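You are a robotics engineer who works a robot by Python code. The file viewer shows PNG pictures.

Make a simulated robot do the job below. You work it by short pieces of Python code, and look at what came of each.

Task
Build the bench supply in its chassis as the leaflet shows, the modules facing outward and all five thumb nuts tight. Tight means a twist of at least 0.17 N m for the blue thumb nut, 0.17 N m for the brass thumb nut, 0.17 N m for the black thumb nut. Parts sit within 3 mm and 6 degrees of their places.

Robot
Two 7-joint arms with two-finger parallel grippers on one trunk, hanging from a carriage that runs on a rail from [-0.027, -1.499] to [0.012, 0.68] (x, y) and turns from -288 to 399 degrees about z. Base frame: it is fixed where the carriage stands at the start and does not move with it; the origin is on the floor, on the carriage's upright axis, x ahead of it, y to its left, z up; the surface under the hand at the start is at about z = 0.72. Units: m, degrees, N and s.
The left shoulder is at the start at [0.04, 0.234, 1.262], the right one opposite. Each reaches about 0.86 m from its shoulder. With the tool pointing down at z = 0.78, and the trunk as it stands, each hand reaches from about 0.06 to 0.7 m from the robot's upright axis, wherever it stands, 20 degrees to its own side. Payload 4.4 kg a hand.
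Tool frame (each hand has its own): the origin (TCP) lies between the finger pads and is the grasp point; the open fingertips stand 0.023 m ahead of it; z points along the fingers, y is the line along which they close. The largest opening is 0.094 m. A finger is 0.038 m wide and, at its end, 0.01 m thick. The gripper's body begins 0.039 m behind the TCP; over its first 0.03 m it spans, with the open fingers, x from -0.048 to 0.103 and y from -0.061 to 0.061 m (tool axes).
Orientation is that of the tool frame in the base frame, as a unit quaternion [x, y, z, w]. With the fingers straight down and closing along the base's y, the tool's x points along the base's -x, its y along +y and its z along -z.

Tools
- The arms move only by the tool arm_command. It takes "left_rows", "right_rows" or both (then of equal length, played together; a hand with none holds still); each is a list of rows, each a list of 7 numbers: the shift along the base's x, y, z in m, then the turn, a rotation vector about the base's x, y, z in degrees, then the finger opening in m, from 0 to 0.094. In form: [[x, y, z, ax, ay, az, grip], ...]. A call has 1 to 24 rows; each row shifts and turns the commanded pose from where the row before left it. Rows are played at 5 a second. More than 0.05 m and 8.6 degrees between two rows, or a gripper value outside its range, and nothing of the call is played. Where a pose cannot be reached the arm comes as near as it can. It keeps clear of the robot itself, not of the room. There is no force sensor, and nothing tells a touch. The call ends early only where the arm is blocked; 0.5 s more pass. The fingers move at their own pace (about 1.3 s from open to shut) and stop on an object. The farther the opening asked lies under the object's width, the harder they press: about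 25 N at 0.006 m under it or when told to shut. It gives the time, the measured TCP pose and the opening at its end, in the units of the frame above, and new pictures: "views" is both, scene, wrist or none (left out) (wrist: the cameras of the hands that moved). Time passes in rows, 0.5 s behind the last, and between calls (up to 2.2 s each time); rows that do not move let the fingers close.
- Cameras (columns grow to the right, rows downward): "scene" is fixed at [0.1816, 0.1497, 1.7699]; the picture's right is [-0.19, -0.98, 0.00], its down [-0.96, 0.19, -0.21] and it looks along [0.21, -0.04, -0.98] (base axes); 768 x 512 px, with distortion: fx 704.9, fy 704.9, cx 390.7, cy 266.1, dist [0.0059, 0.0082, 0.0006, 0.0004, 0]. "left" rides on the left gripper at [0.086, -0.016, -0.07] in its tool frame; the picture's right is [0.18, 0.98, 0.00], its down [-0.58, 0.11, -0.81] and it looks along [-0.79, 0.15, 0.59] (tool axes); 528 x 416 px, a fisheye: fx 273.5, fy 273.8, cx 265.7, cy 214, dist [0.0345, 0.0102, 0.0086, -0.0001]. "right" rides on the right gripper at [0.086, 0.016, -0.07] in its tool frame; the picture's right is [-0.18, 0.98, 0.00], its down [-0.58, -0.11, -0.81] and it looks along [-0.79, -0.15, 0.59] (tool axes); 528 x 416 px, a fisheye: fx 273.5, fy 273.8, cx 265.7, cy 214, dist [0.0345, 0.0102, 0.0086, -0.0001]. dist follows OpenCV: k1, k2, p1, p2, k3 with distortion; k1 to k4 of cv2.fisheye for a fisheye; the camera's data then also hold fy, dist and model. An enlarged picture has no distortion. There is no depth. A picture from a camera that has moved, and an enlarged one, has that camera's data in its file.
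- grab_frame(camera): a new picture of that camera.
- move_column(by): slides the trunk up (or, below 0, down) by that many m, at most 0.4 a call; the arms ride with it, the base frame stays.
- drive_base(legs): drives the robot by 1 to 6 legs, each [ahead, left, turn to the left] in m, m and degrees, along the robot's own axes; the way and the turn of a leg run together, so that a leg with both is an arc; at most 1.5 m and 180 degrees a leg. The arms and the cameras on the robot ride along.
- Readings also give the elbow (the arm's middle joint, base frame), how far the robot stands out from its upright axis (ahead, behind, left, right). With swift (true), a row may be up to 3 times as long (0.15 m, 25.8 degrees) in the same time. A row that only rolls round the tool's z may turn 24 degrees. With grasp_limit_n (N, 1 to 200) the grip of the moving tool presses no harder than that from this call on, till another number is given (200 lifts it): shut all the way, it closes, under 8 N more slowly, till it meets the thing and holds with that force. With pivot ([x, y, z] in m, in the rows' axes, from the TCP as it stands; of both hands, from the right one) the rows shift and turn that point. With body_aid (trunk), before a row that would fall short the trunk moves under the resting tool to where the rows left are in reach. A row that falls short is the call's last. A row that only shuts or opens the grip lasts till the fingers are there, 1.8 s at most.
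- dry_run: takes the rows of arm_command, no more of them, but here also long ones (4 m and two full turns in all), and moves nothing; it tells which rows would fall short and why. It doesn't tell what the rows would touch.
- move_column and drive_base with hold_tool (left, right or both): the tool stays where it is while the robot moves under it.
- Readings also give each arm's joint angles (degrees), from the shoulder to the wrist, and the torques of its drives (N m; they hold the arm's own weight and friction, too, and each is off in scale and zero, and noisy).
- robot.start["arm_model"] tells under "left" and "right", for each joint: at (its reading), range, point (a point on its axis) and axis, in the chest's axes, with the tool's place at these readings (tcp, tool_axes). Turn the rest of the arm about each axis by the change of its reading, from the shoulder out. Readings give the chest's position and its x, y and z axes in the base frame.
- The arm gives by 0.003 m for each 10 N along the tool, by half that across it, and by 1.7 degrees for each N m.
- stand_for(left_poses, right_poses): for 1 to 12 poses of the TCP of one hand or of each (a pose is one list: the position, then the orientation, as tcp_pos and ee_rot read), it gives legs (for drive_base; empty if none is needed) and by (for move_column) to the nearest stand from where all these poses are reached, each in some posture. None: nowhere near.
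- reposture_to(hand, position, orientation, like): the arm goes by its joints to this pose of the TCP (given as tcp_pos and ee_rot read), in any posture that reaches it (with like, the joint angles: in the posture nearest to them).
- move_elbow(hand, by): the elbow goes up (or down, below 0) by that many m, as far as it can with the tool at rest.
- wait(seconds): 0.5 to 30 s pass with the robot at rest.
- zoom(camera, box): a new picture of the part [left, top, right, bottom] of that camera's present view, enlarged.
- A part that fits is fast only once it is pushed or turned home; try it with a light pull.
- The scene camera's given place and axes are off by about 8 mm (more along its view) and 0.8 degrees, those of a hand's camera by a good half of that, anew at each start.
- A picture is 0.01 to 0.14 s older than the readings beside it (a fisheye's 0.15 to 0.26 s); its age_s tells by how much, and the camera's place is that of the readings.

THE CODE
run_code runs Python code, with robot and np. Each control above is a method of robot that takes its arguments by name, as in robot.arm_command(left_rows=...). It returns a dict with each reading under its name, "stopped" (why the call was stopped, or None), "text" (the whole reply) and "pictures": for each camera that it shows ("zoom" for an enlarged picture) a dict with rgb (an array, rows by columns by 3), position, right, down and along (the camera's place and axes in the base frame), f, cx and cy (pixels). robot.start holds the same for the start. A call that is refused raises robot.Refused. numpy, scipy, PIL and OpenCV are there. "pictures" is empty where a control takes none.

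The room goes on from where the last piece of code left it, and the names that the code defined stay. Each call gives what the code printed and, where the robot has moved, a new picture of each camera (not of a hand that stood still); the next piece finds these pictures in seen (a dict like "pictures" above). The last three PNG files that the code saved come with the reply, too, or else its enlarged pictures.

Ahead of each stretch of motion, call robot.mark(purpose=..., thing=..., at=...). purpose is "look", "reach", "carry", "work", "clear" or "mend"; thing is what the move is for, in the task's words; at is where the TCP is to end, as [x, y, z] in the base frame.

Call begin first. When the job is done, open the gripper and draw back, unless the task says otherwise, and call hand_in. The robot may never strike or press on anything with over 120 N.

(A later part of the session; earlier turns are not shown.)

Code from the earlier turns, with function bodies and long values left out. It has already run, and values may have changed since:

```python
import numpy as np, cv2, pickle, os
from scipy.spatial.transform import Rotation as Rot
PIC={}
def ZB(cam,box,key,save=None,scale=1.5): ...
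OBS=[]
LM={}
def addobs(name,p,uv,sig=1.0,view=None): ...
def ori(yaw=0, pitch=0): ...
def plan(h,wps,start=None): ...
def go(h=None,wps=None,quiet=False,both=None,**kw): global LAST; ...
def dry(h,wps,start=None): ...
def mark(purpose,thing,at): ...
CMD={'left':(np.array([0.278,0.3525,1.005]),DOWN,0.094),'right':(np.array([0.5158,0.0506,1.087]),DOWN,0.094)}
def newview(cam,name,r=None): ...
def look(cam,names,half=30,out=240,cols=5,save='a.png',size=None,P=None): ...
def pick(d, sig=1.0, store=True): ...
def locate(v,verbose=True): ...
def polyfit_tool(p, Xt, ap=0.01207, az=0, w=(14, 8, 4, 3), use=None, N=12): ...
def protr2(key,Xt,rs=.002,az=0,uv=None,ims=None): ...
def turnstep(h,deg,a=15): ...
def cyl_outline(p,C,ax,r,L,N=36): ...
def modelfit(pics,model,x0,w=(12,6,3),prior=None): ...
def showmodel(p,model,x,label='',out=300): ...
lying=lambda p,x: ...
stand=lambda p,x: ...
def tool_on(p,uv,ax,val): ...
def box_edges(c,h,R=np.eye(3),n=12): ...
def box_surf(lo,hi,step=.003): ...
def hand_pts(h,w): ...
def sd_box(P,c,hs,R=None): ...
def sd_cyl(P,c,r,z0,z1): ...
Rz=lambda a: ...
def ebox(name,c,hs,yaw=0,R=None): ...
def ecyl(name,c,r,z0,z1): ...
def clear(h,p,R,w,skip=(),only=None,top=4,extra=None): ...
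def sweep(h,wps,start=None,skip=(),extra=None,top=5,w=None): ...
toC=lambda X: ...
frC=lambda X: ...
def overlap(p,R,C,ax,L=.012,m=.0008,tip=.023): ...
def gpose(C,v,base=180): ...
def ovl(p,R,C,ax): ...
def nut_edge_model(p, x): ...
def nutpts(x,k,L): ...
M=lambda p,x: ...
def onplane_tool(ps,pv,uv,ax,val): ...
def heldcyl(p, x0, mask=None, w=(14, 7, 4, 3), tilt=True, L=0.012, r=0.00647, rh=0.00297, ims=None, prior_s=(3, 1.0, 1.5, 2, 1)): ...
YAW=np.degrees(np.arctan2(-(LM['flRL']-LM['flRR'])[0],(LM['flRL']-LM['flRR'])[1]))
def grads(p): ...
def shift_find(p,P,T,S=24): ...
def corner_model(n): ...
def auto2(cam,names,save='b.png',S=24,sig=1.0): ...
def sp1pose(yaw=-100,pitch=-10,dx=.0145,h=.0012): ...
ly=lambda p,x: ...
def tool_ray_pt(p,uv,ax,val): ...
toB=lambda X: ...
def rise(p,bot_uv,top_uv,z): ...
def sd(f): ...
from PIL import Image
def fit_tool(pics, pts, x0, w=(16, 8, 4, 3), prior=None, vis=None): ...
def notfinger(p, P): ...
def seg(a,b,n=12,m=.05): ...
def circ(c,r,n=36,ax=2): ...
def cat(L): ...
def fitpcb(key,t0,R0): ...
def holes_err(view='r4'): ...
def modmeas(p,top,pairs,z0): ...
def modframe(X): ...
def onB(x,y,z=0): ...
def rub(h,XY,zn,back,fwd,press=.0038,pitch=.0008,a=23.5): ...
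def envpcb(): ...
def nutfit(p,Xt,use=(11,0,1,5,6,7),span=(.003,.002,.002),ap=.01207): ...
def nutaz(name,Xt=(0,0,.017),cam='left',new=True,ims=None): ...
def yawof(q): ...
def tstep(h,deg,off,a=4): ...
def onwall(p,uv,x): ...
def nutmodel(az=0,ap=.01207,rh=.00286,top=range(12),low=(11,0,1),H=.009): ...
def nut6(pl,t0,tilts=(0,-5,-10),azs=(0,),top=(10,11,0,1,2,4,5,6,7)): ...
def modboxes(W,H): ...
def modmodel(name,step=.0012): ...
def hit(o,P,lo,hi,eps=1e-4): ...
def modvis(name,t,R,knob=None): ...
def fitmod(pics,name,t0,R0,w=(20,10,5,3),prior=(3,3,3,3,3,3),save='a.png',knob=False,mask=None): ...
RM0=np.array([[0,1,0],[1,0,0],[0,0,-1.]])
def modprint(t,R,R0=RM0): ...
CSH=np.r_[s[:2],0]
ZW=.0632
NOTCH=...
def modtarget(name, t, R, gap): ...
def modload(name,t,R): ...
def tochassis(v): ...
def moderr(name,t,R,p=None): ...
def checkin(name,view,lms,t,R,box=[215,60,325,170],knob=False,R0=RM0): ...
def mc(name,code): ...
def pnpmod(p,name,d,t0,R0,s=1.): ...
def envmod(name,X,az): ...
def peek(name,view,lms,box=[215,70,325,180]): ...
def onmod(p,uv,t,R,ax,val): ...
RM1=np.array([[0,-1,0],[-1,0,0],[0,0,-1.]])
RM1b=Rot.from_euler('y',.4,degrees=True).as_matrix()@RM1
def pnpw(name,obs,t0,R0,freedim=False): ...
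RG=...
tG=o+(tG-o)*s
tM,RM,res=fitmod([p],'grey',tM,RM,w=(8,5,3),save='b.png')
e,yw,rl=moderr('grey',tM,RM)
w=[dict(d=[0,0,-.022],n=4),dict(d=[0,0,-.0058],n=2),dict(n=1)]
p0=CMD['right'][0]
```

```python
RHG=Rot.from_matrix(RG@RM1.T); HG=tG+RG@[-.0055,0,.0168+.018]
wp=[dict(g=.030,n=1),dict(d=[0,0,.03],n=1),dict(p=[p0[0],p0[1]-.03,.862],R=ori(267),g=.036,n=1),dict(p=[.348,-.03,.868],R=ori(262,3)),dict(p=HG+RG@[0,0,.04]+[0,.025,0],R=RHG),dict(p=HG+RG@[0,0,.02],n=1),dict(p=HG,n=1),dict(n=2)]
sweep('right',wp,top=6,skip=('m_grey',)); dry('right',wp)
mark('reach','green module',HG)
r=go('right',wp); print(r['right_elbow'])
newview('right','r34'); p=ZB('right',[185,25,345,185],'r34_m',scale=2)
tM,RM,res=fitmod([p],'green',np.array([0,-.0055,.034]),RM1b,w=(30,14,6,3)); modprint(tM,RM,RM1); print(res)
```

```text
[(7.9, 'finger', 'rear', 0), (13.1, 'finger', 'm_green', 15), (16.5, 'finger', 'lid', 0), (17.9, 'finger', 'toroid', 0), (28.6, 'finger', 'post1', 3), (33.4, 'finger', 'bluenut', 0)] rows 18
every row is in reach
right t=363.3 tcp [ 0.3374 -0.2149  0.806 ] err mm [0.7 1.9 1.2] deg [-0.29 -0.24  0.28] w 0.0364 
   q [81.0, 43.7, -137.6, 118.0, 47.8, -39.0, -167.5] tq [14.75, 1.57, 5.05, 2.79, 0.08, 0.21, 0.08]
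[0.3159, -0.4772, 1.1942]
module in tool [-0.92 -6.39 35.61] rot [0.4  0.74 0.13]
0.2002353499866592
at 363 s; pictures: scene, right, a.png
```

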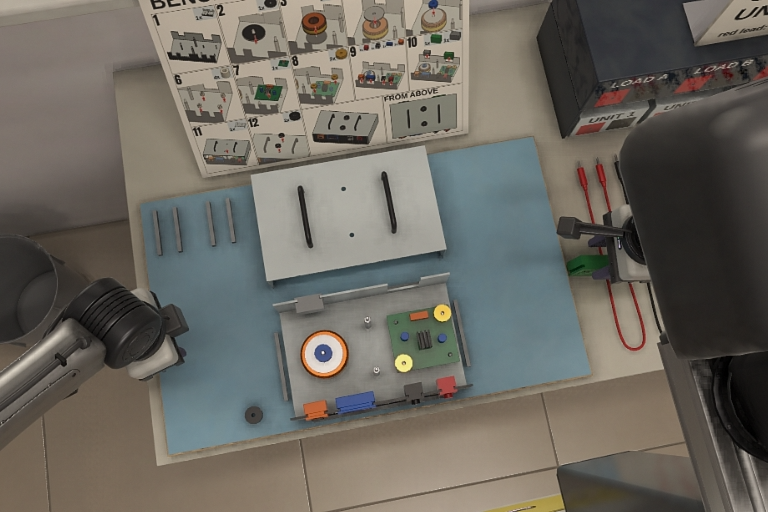

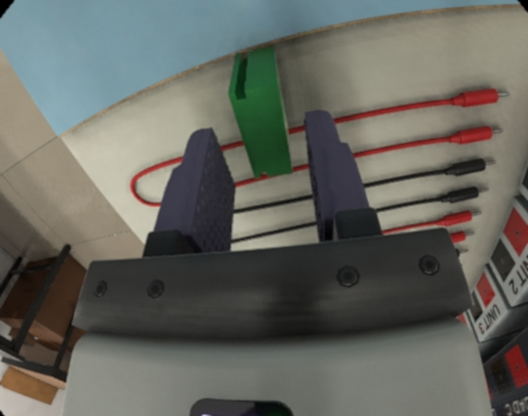

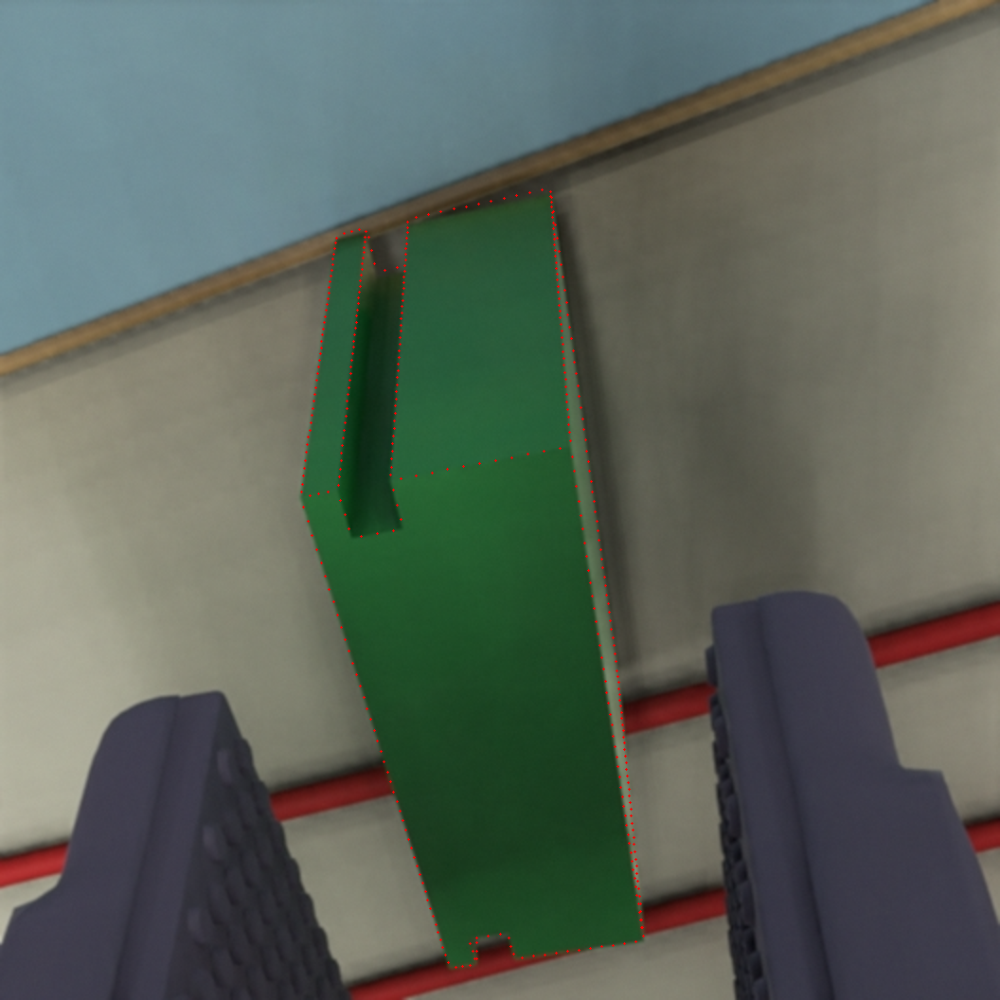

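```python
pR,RR_,_=CMD['right']; tR=pR+RR_.apply([-.0006,-.0008,.0186])
mark('reach','green module',tR)
r=go('right',[dict(p=tR,n=2),dict(n=1),dict(g=.010,n=1)]); assert .019<r['right_width']<.0235
newview('right','r35'); p=ZB('right',[180,35,350,205],'r35_m',scale=2)
tM,RM,res=fitmod([p],'green',np.array([0,-.0056,.0168]),RM1b,w=(25,12,6,3),save='c.png'); modprint(tM,RM,RM1); print(res)
HRot=ori(YAW+90); HP=frC([*NOTCH['green'],ZW+.048+.004])+CSH-HRot.apply(tM+[.0003,0,0])+[0,-.0005,0]
p0=CMD['right'][0]
wp=[dict(d=[0,0,.03],n=1),dict(p=[p0[0],p0[1]+.005,.855],R=ori(255,7),n=1),dict(p=[.342,-.15,.885],R=ori(197),n=7),dict(p=[.35,-.02,.892],R=ori(129.5),n=8),dict(p=[HP[0],HP[1]-.012,.888],R=ori(96),n=4),dict(p=HP+[0,0,.012],R=HRot,n=1),dict(p=HP,n=1),dict(n=1)]
rows,_=plan('right',wp); print(len(rows),max(np.linalg.norm(x[3:6]) for x in rows))
sweep('right',wp,extra=modload('green',tM,RM),w=.0203,skip=('table','m_green'),top=5); dry('right',wp)
```

```text
right t=365.0 tcp [ 0.3366 -0.2117  0.7867] err mm [0.3 2.2 0.3] deg [-0.09  0.23  0.23] w 0.0205 
   q [78.4, 42.1, -137.3, 115.1, 47.0, -37.7, -166.9] tq [15.6, 1.52, 4.55, 3.37, 0.1, 0.29, 0.04]
module in tool [-1.35 -5.87 15.48] rot [-2.19  0.74  0.1 ]
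0.18224021980352814
24 8.437500000000016
[(5.1, 'load', 'rear', 22), (14.1, 'load', 'mat', 0), (15.4, 'load', 'wood', 0), (34.3, 'load', 'lid', 22), (37.2, 'load', 'post1b', 22)] rows 24
every row is in reach
at 365 s; pictures: scene, right, c.png
```

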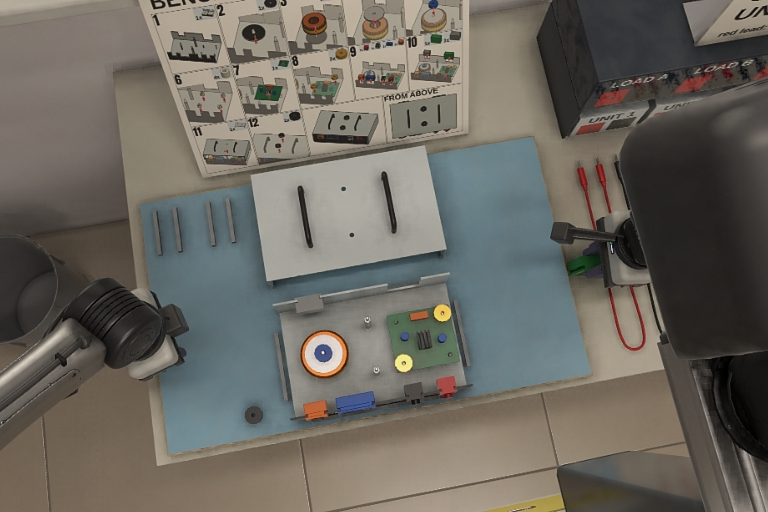

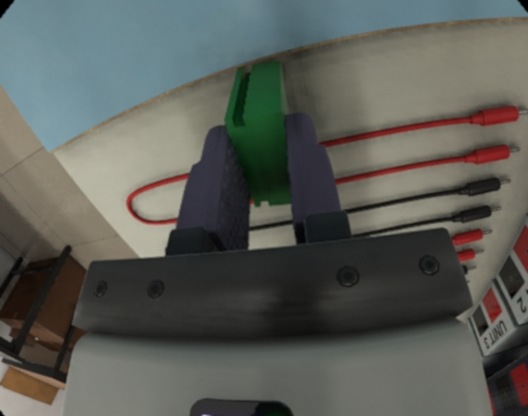

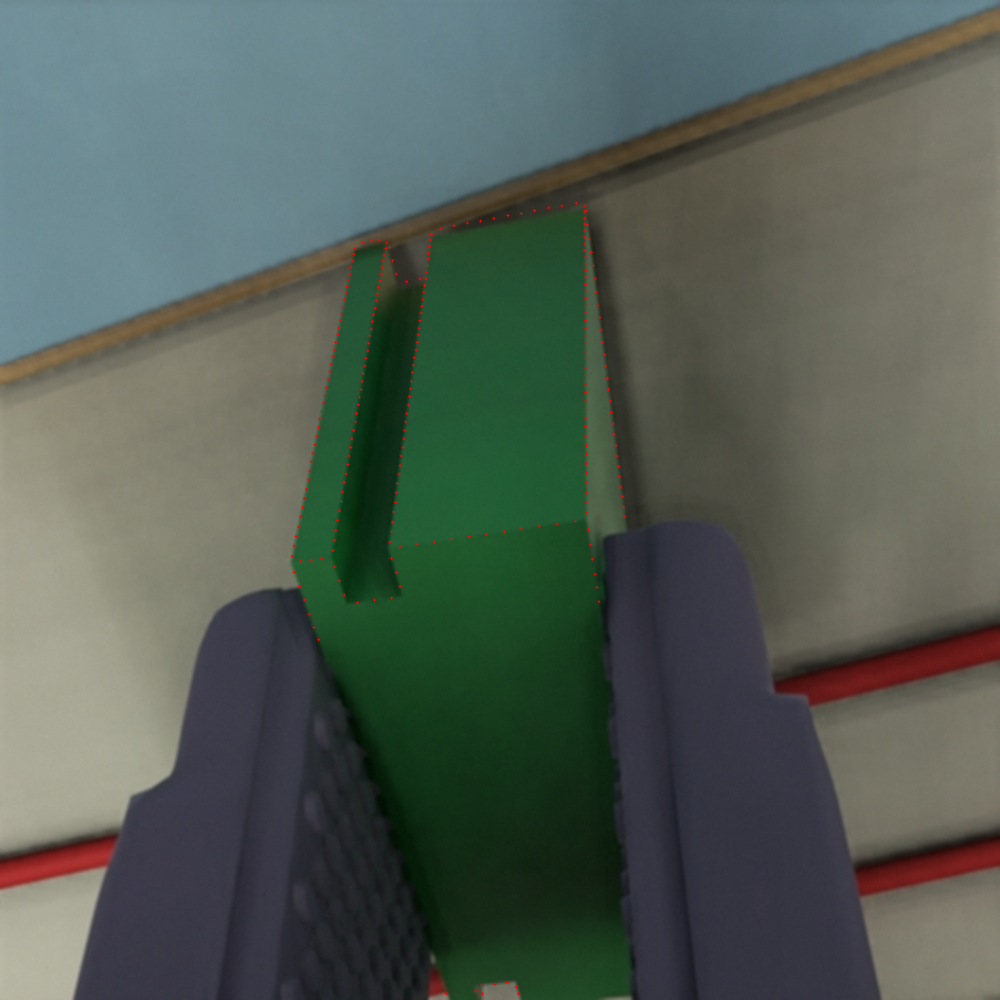

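```python
mark('carry','green module',HP)
r=go('right',wp)
newview('right','r36'); tochassis('r36'); p=ZB('right',[180,35,350,205],'r36_m',scale=2)
b=None
for Rx in (RM,RM1b):
    o=fitmod([p],'green',tM,Rx,w=(25,12,6,3),save=None)
    if b is None or o[2]<b[2]: b=o
tM,RM,res=fitmod([p],'green',b[0],b[1],w=(4,3),save='b.png'); modprint(tM,RM,RM1); print(res)
res=look('right',['gnRi','wRRi','flRR','post2','s_fr','bFR','flFR','wFRi'],half=36,out=300,cols=4)
```

```text
right t=370.1 tcp [0.3546 0.0737 0.8639] err mm [ 0.   1.7 -0.3] deg [ 0.08 -0.08  0.29] w 0.0205 
   q [58.6, 7.3, -96.2, 100.1, 57.3, -86.3, 6.5] tq [17.47, -2.85, 7.48, 4.35, 0.23, 0.11, -0.04]
module in tool [-1.21 -5.83 15.17] rot [-2.02  0.43  0.04]
0.232333885969406
at 370 s; pictures: scene, right, b.png, a.png
```

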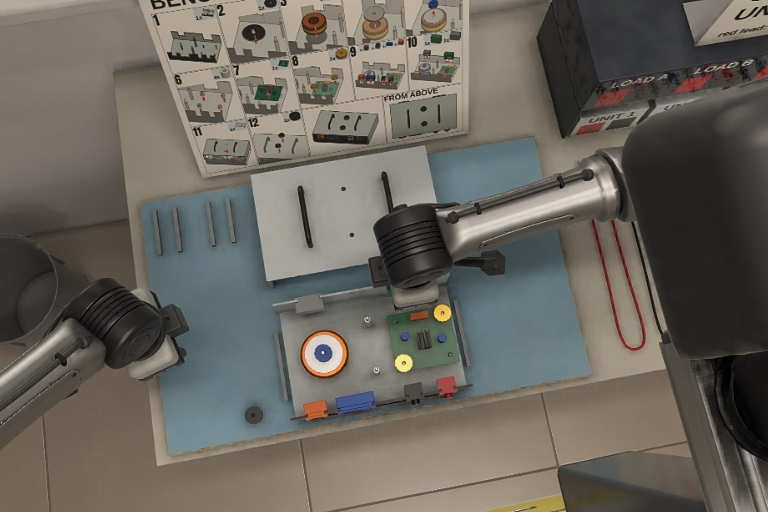

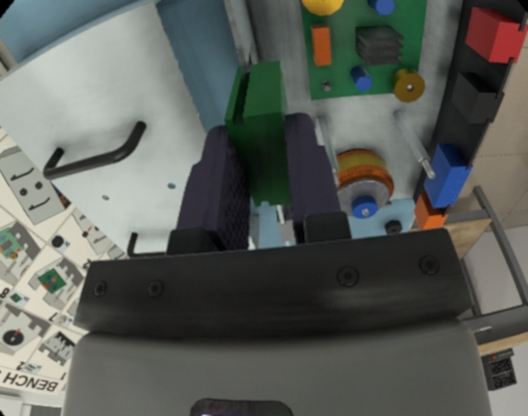

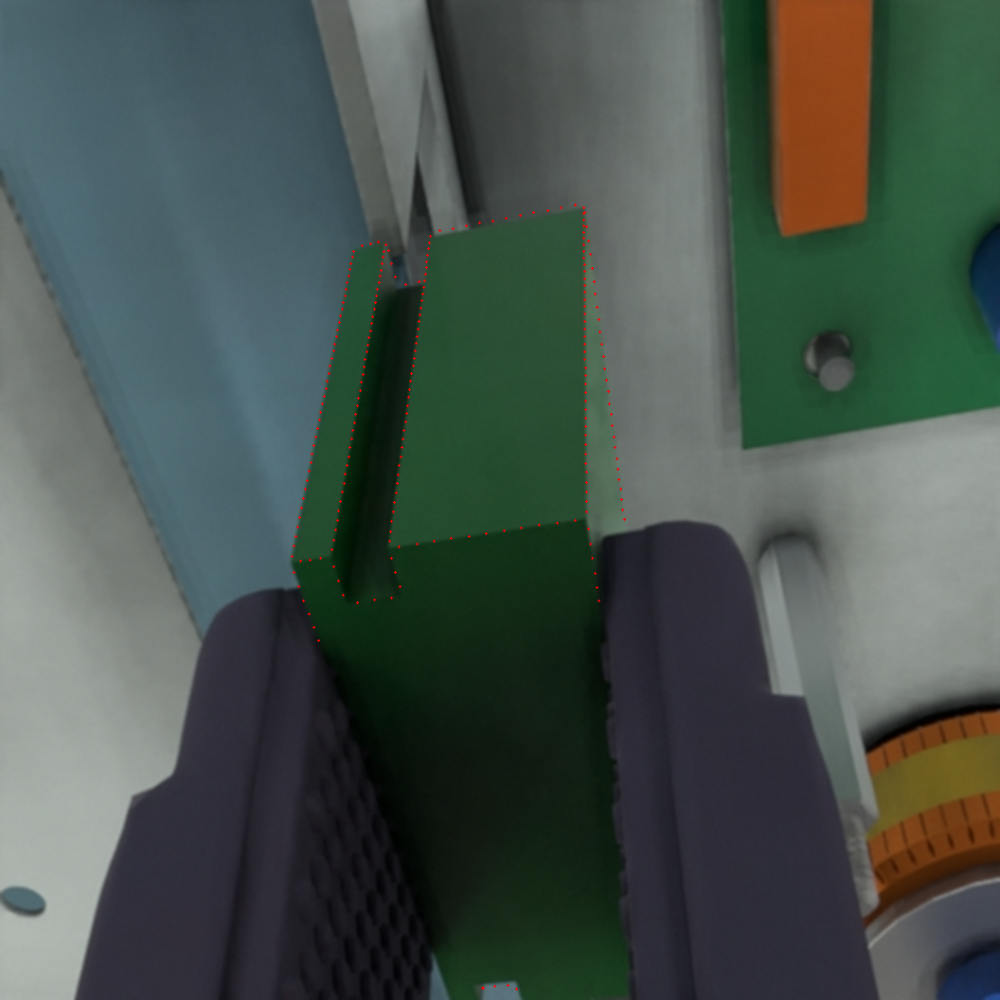

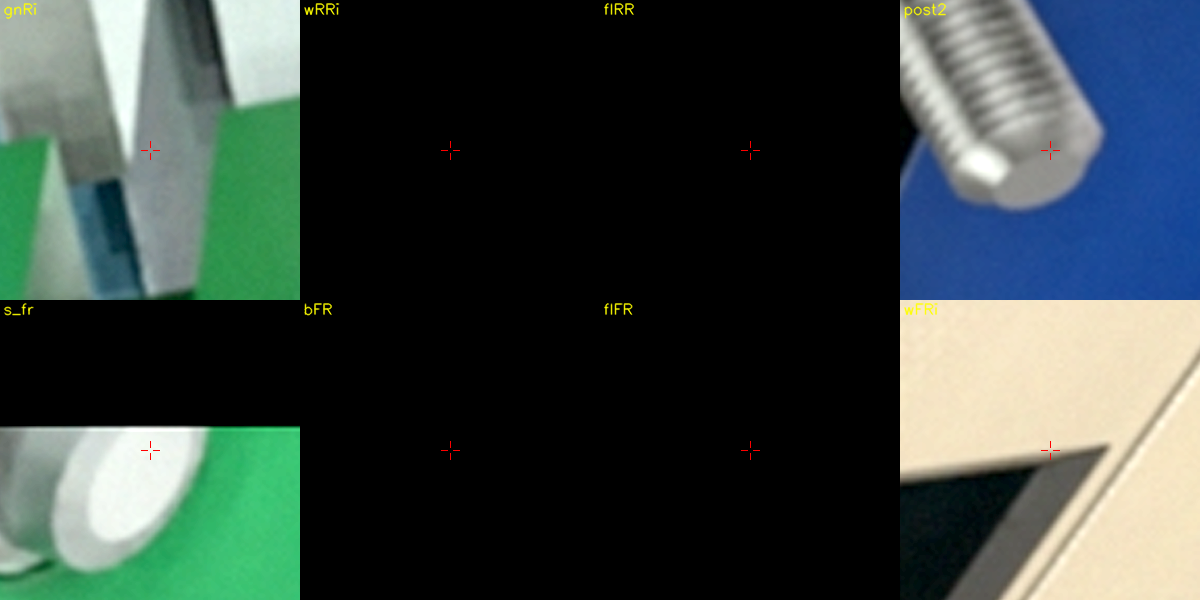

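```python
pick({'gnRi':(124,178),'post2':(1040,180),'wFRi':(1040,465)})
addobs('s_rl',p,np.array([836,374])*1.056,1.3); addobs('bRL',p,np.array([742,450])*1.056,1.3)
locate('r36')
res=look('right',['stud','s_rl','bRL','bFL','gnRi','rdLi'],half=36,out=300,cols=6)
e,yw,rl=moderr('green',tM,RM)
```

```text
locate r36 [-0.5617 -0.1156 -0.7011] [ 0.0443  0.021  -0.0151] res [0.6 1.4 0.1 1.1 0.6]
green bottom-notch [-2.87  0.58  3.63] yaw 0.22 roll -0.43 top [-1.27  0.95 51.6 ]
at 370 s; pictures: a.png
```

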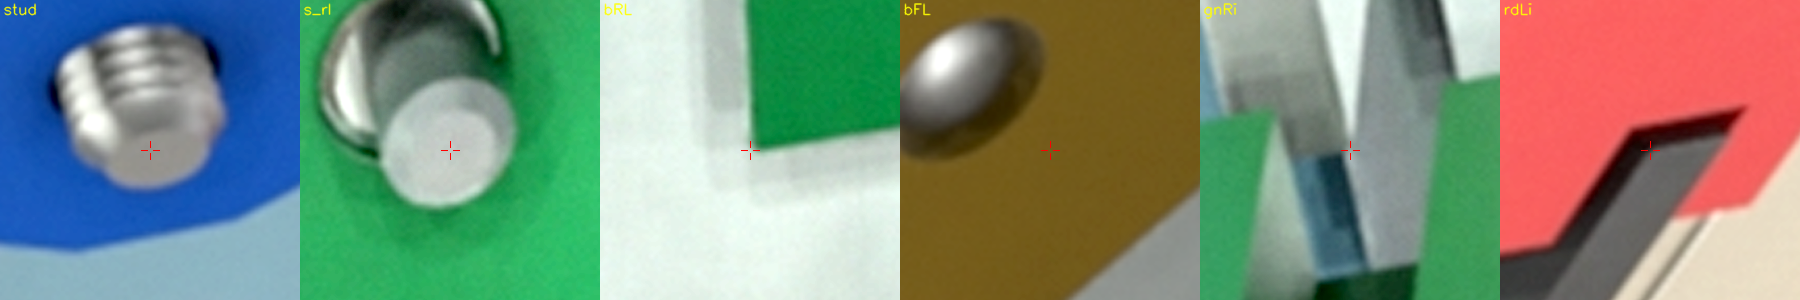

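```python
pick({'stud':(155,155),'s_rl':(451,154),'bRL':(754,152),'rdLi':(1648,147)}); locate('r36'); e,yw,rl=moderr('green',tM,RM)
pR,RR_,_=CMD['right']; bt=tM+RM@[0,0,-.048]; B=pR+RR_.apply(bt)
Rn=Rot.from_euler('z',-yw,degrees=True)*Rot.from_rotvec(Rz(YAW)@[0,np.radians(-1.9),0])*RR_
print('module axis after',Rn.apply(RM@[0,0,1]))
pn=B+Rz(YAW)@[-e[0],-e[1],-.0013]-Rn.apply(bt)
r=go('right',[dict(p=pn,R=Rn,n=2),dict(n=1)])
newview('right','r37'); tochassis('r37'); p=ZB('right',[180,35,350,205],'r37_m',scale=2)
tM,RM,res=fitmod([p],'green',tM,RM,w=(4,3),save='b.png'); modprint(tM,RM,RM1)
res=look('right',['stud','s_rl','bRL','gnRi','rdLi','post2','wFRi','s_fr'],half=36,out=300,cols=4)
```

```text
locate r36 [-0.5378 -0.0839 -0.7024] [ 0.0799  0.0051 -0.0103] res [0.9 1.  0.2 0.6 0.2 0.4 0.6]
green bottom-notch [-2.82  0.52  3.57] yaw 0.2 roll -0.46 top [-1.22  0.92 51.55]
module axis after [0.0022 0.0074 1.    ]
right t=371.1 tcp [0.3559 0.073  0.8627] err mm [ 0.6  1.6 -0. ] deg [ 0.27  0.2  -0.16] w 0.0205 
   q [58.5, 7.5, -96.6, 100.6, 55.6, -86.0, 7.6] tq [17.42, -3.53, 7.22, 4.06, 0.18, -0.02, 0.06]
module in tool [-1.22 -5.85 15.2 ] rot [-2.    0.44  0.06]
at 371 s; pictures: scene, b.png, a.png
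```

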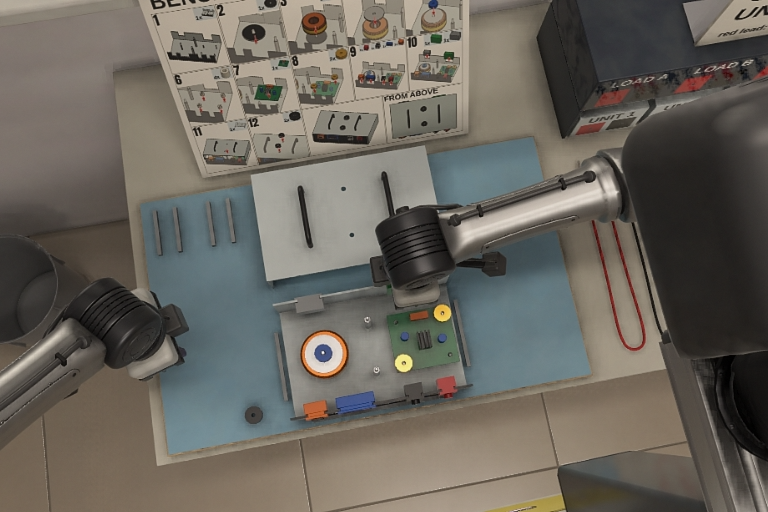

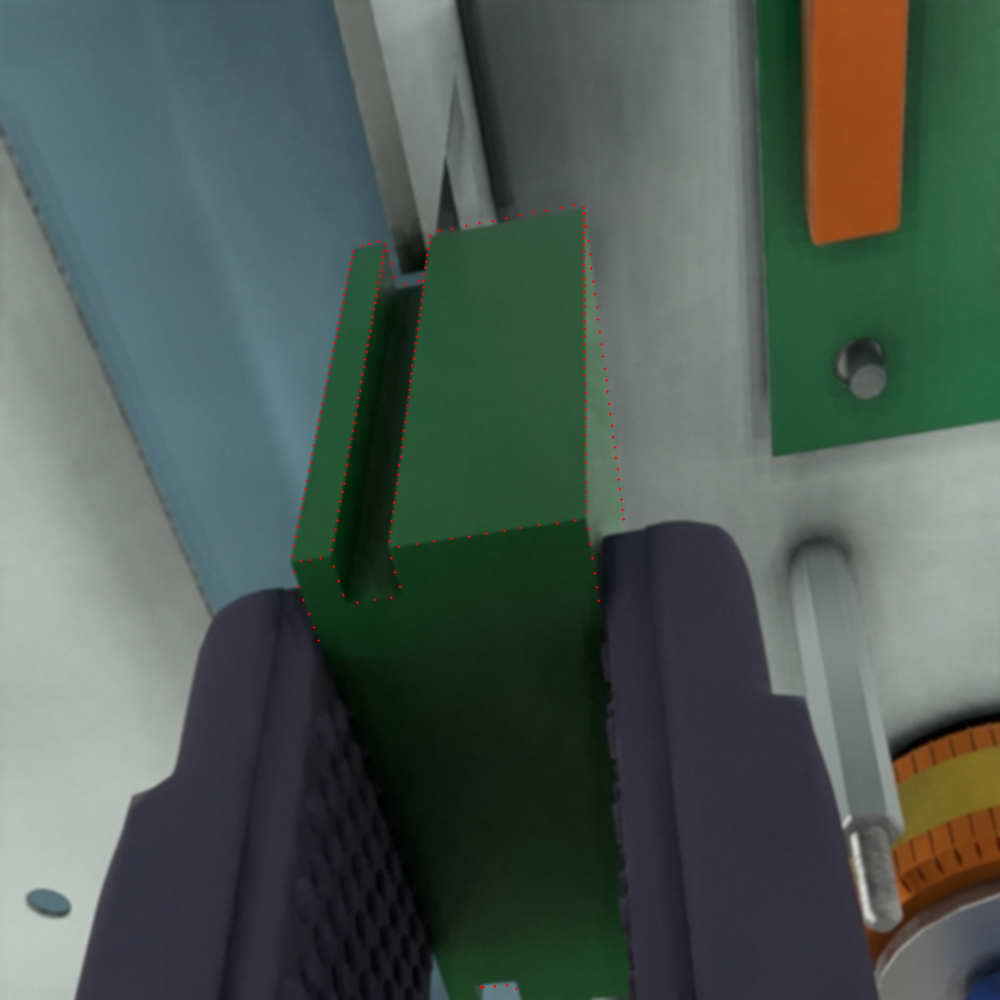

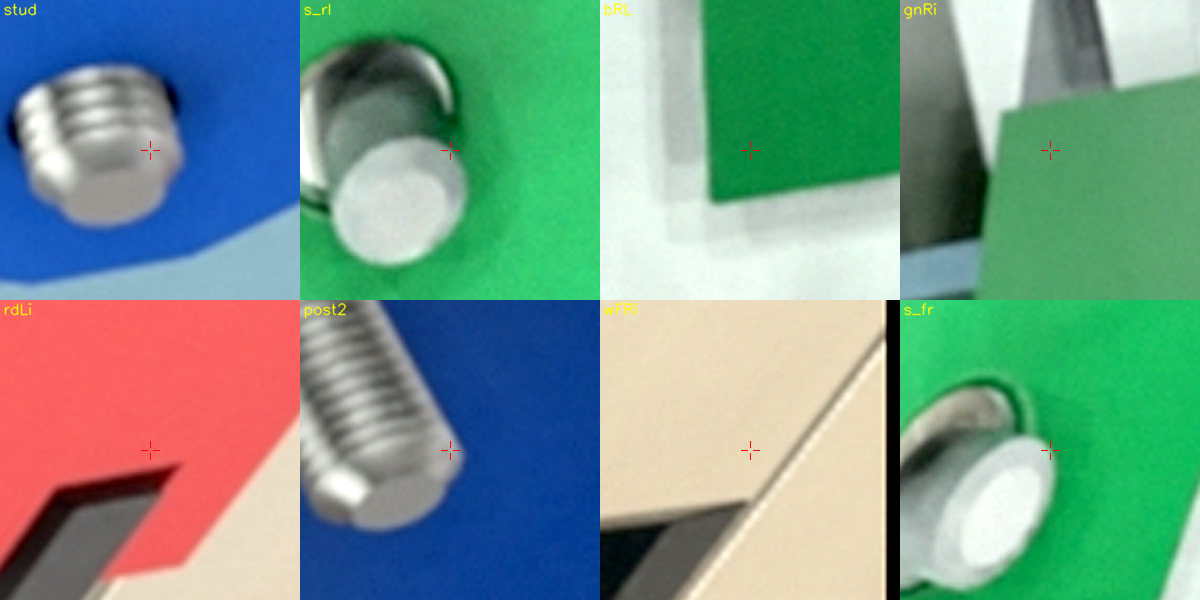

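```python
pick({'stud':(114,195),'s_rl':(402,211),'bRL':(710,205),'rdLi':(75,505),'post2':(398,501),'wFRi':(683,517),'s_fr':(1003,516)}); addobs('gnRo',p,np.array([400,274])*1.056,1.5); LM['gnRo']=frC([.0799,-.0833,ZW])
locate('r37'); e,yw,rl=moderr('green',tM,RM)
```

```text
locate r37 [-1.2391 -1.0783 -0.484 ] [0.1493 0.0615 0.0069] res [0.7 1.  0.5 0.9 1.  0.3 0.3 0.4]
green bottom-notch [-0.33 -0.48  2.2 ] yaw -0.37 roll -0.23 top [-0.04 -0.29 50.2 ]
at 371 s; pictures: none, as the robot has not moved
```

```python
r=go('right',[dict(d=[.0003,.0003,-.001],R=Rot.from_euler('z',.25,degrees=True)*CMD['right'][1],n=1),dict(d=[0,0,-.0045],n=2),dict(n=1)])
peek('green','r38',['stud','s_rl','post2','wFRi','s_fr'],box=[180,35,350,205]);
```

```text
right t=371.9 tcp [0.3552 0.0722 0.8586] err mm [-0.4  0.5  1.4] deg [ 0.18 -0.21  0.08] w 0.0205 
   q [58.3, 7.4, -97.1, 100.3, 54.9, -85.7, 7.2] tq [17.04, -3.97, 7.04, 4.07, 0.03, -0.05, 0.1]
dropped stud 9.5
dropped s_rl 10.3
locate r38 [-0.6146  0.0777  0.2438] [0.0064 0.0363 0.053 ] res [0.3 0.4 5.8]
green bottom-notch [ 0.51  0.49 -1.36] yaw 0.1 roll -0.25 top [ 0.4   0.71 46.64]
at 372 s; pictures: scene, right, a.png
```

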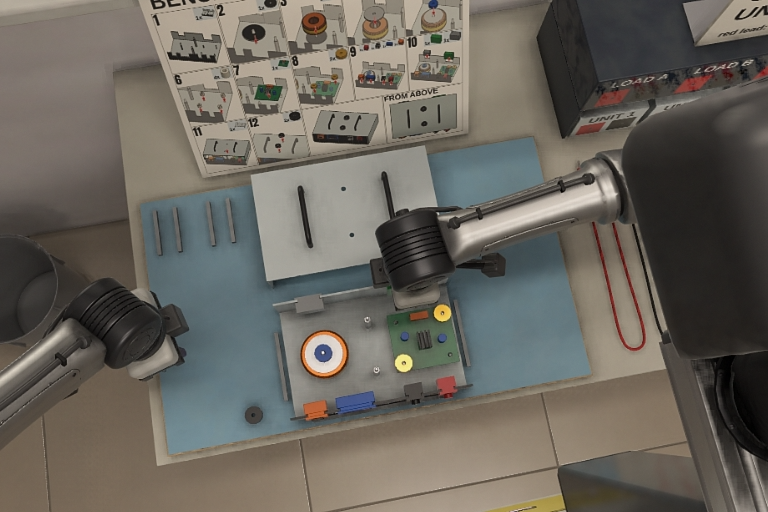

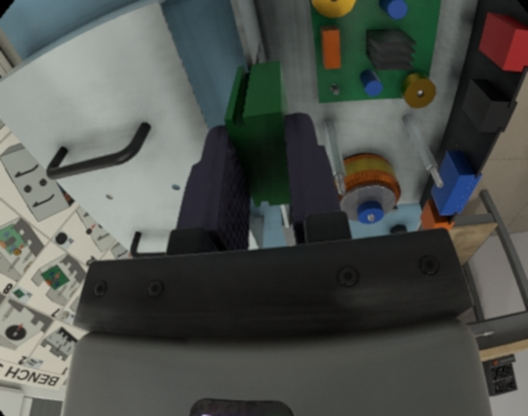

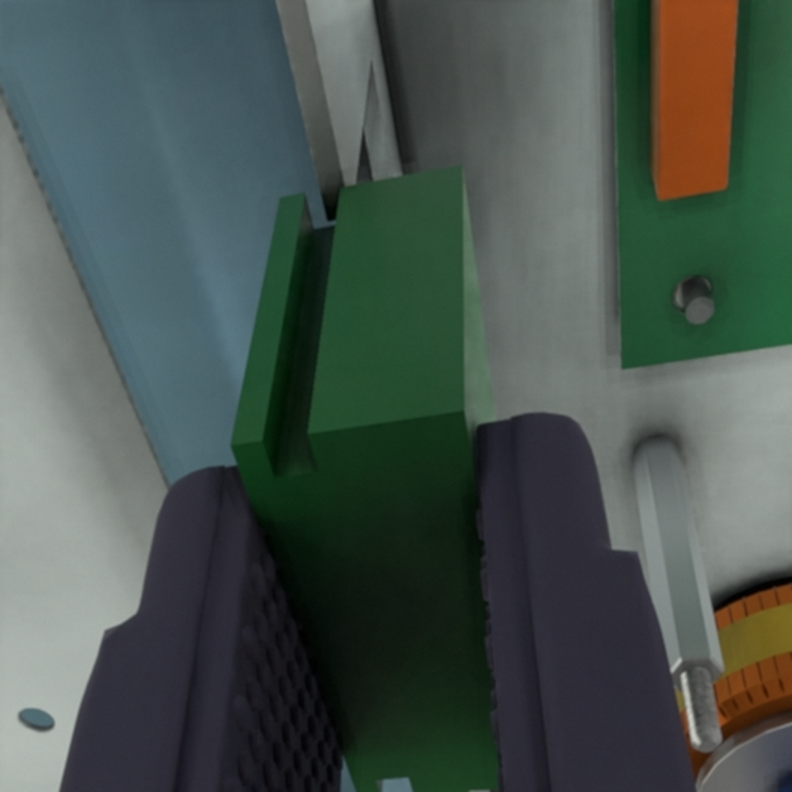

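```python
p=ZB('right',[180,35,350,205],'r38_m',scale=2)
t2,R2,res=fitmod([p],'green',tM,RM,w=(8,4,3),save=None); modprint(t2,R2,RM1)
q=ZB('right',[225,55,275,105],'r38_g',scale=2,save='b.png')
OBS[:]=[o for o in OBS if o[1]!='r38']
res=look('right',['stud','s_rl','bRL','rdLi','post2','wFRi','s_fr','gnRo'],half=36,out=300,cols=4)
```

```text
module in tool [-1.17 -5.82 14.99] rot [-1.9   0.22  0.03]
at 372 s; pictures: b.png, a.png
```

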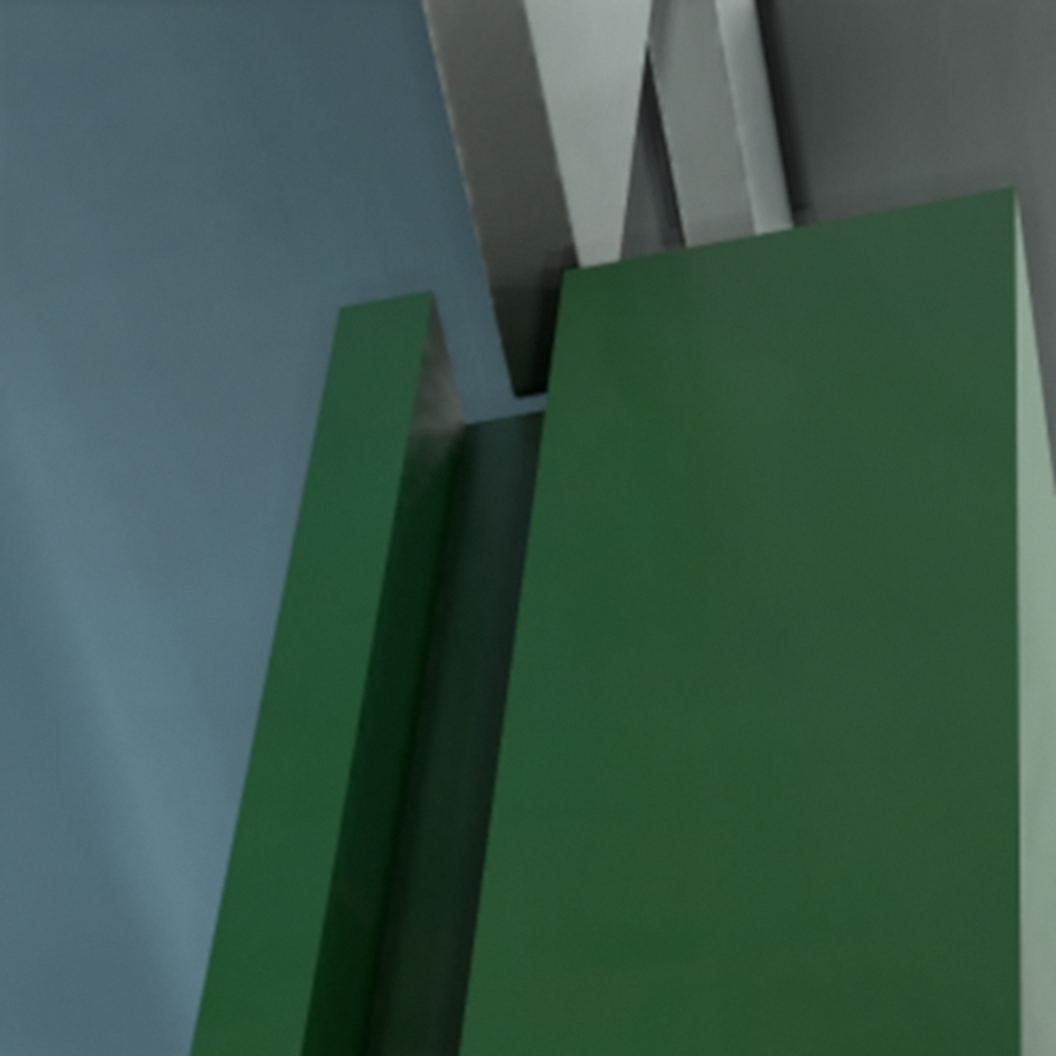

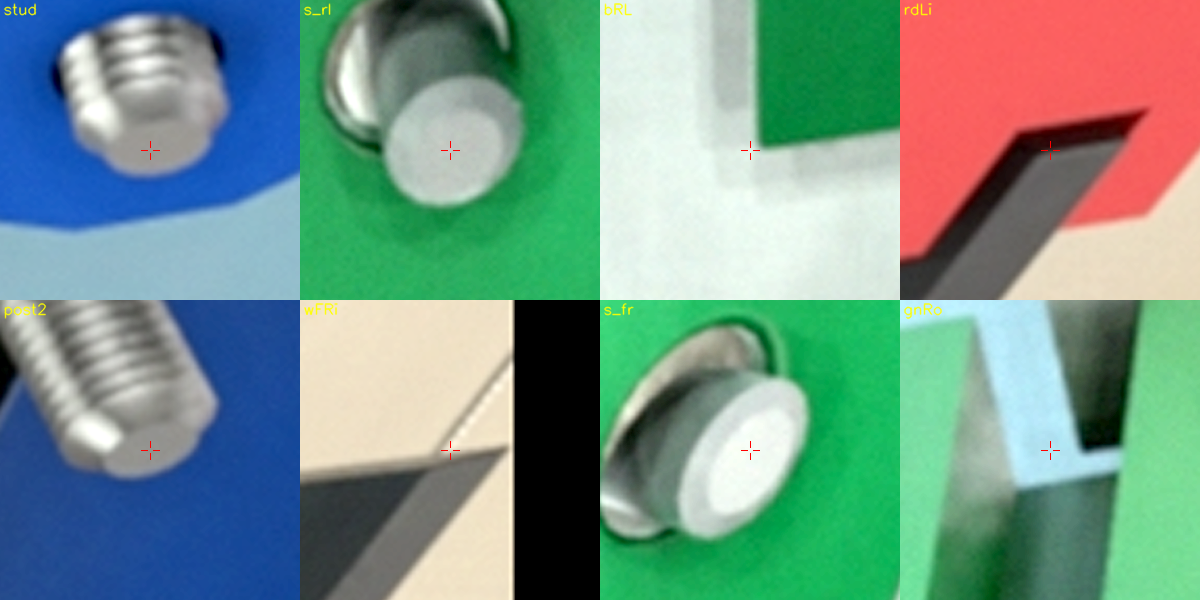

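```python
pick({'stud':(157,145),'s_rl':(455,151),'bRL':(759,151),'rdLi':(1036,153),'post2':(150,450),'wFRi':(437,462),'s_fr':(751,462),'gnRo':(1083,453)})
locate('r38'); tM,RM=t2,R2; e,yw,rl=moderr('green',tM,RM)
mark('mend','green module',CMD['right'][0]+[-.0012,0,-.003])
r=go('right',[dict(d=[0,0,.002],n=1),dict(d=[-.0012,0,0],n=2),dict(d=[0,0,-.0045],n=2),dict(n=1)])
newview('right','r39'); tochassis('r39'); q=ZB('right',[225,55,275,105],'r39_g',scale=1.5,save='b.png')
```

```text
locate r38 [-0.1612 -0.3015  0.7276] [0.0071 0.0538 0.0291] res [0.2 1.  0.3 0.9 0.6 0.3 0.2 1.6]
green bottom-notch [ 0.99  0.25 -0.67] yaw 0.16 roll -0.05 top [ 0.79  0.29 47.33]
right t=373.3 tcp [0.3547 0.0721 0.8553] err mm [0.3 0.4 0.6] deg [ 0.17 -0.21  0.24] w 0.0205 
   q [58.0, 7.4, -97.3, 100.0, 54.4, -85.3, 7.2] tq [16.86, -3.74, 6.92, 4.37, 0.05, -0.02, 0.06]
at 373 s; pictures: scene, right, b.png
```

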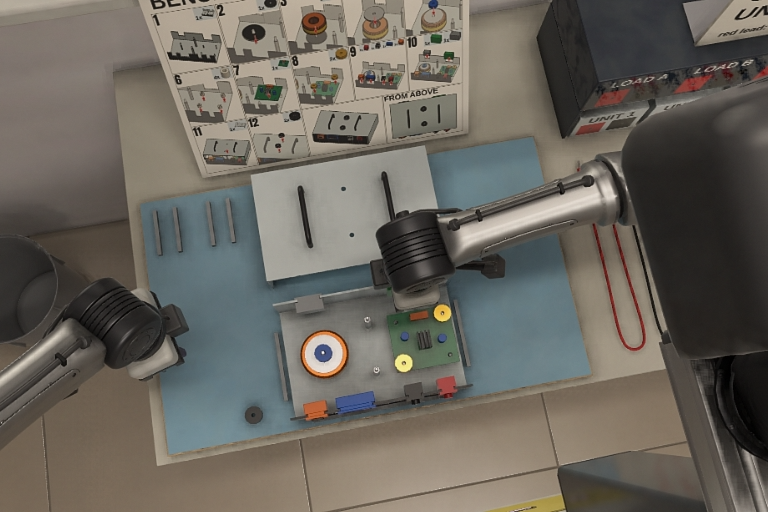

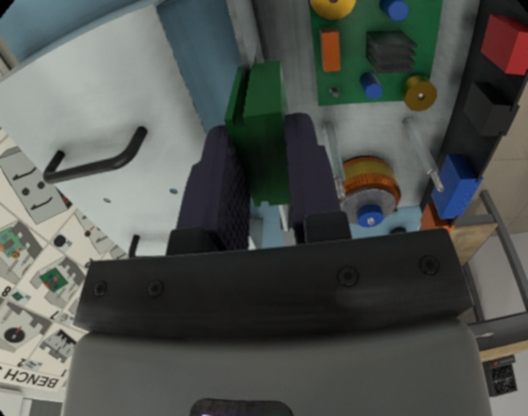

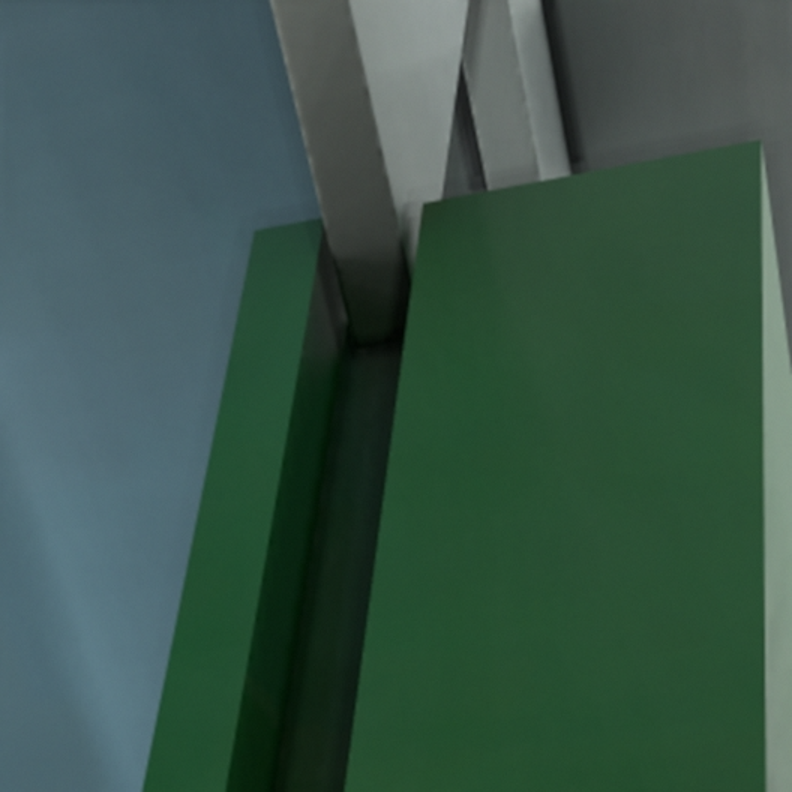

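```python
mark('carry','green module',CMD['right'][0]+[0,0,-.044])
r=go('right',[dict(d=[.0002,0,-.040],n=7),dict(d=[0,0,-.0065],n=2),dict(n=1)])
peek('green','r40',['post2','wRRi','s_fr','s_rl','gnRi'],box=[180,35,350,205]);
ZB('right',[20,100,180,260],'r40_lid',scale=2);
```

```text
right t=375.4 tcp [0.3529 0.0725 0.8127] err mm [-1.7  0.8  4.5] deg [ 0.58 -0.29  0.25] w 0.0205 
   q [54.7, 7.0, -99.3, 94.9, 51.2, -80.8, 5.0] tq [14.19, -1.7, 4.88, 3.19, -0.07, -0.06, 0.03]
locate r40 [ 0.1929  0.2813 -0.0176] [ 0.0284  0.0001 -0.0187] res [0.4 0.5 0.4 0.9 0.4]
green bottom-notch [ -0.4    0.28 -47.97] yaw 0.24 roll 0.28 top [-0.7   0.04  0.03]
at 375 s; pictures: scene, right, a.png
```

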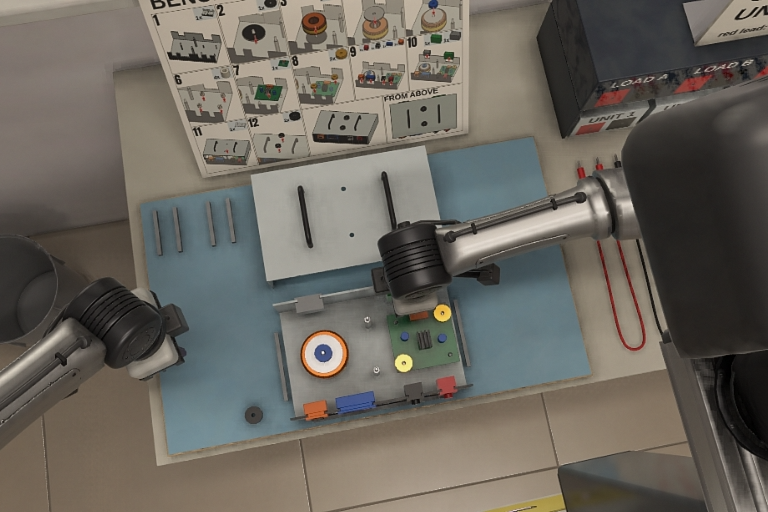

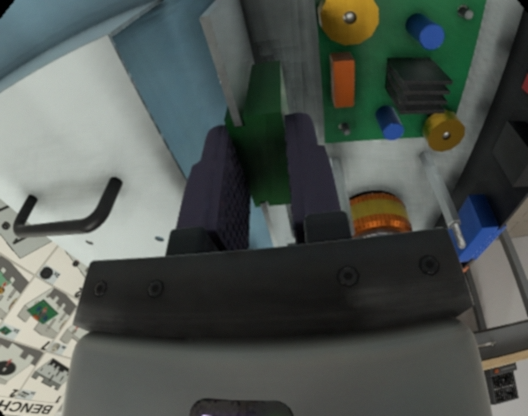

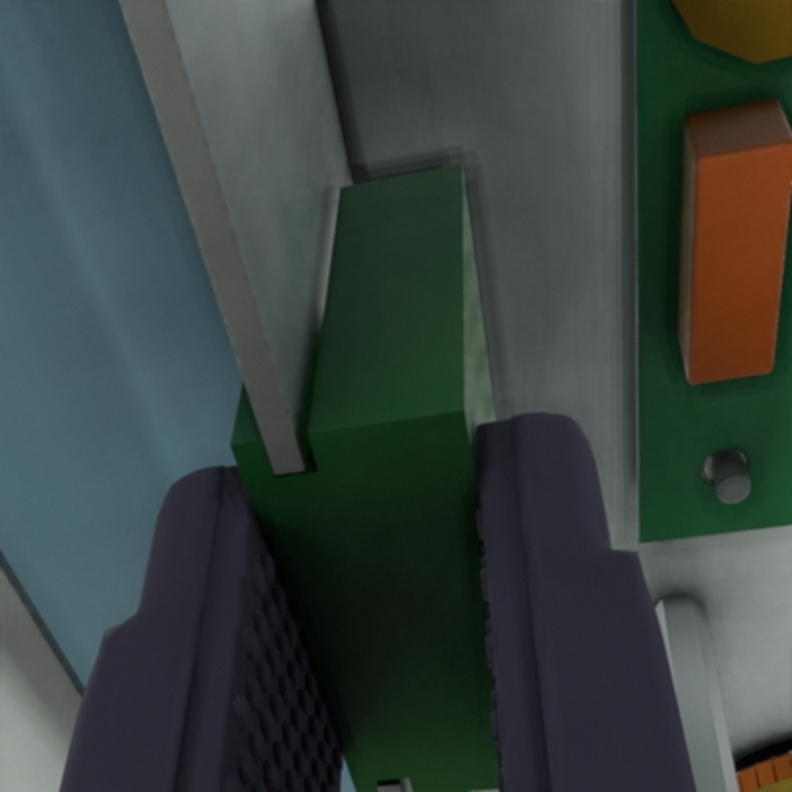

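```python
a=ZB('scene',[245,140,455,290],'s_lid',scale=2,save='a.png')
Image.fromarray(PIC['r40_lid']['rgb']).save('b.png')
print([(k,LM[k],len([o for o in OBS if o[0]==k])) for k in ['lidH1','lidH2','lidFL','lidRL']])
```

```text
[('lidH1', array([0.5119, 0.131 , 0.792 ]), 2), ('lidH2', array([0.4426, 0.1317, 0.7892]), 1), ('lidFL', array([0.4001, 0.2616, 0.7908]), 4), ('lidRL', array([0.5598, 0.2585, 0.7909]), 5)]
at 375 s; pictures: a.png, b.png
```

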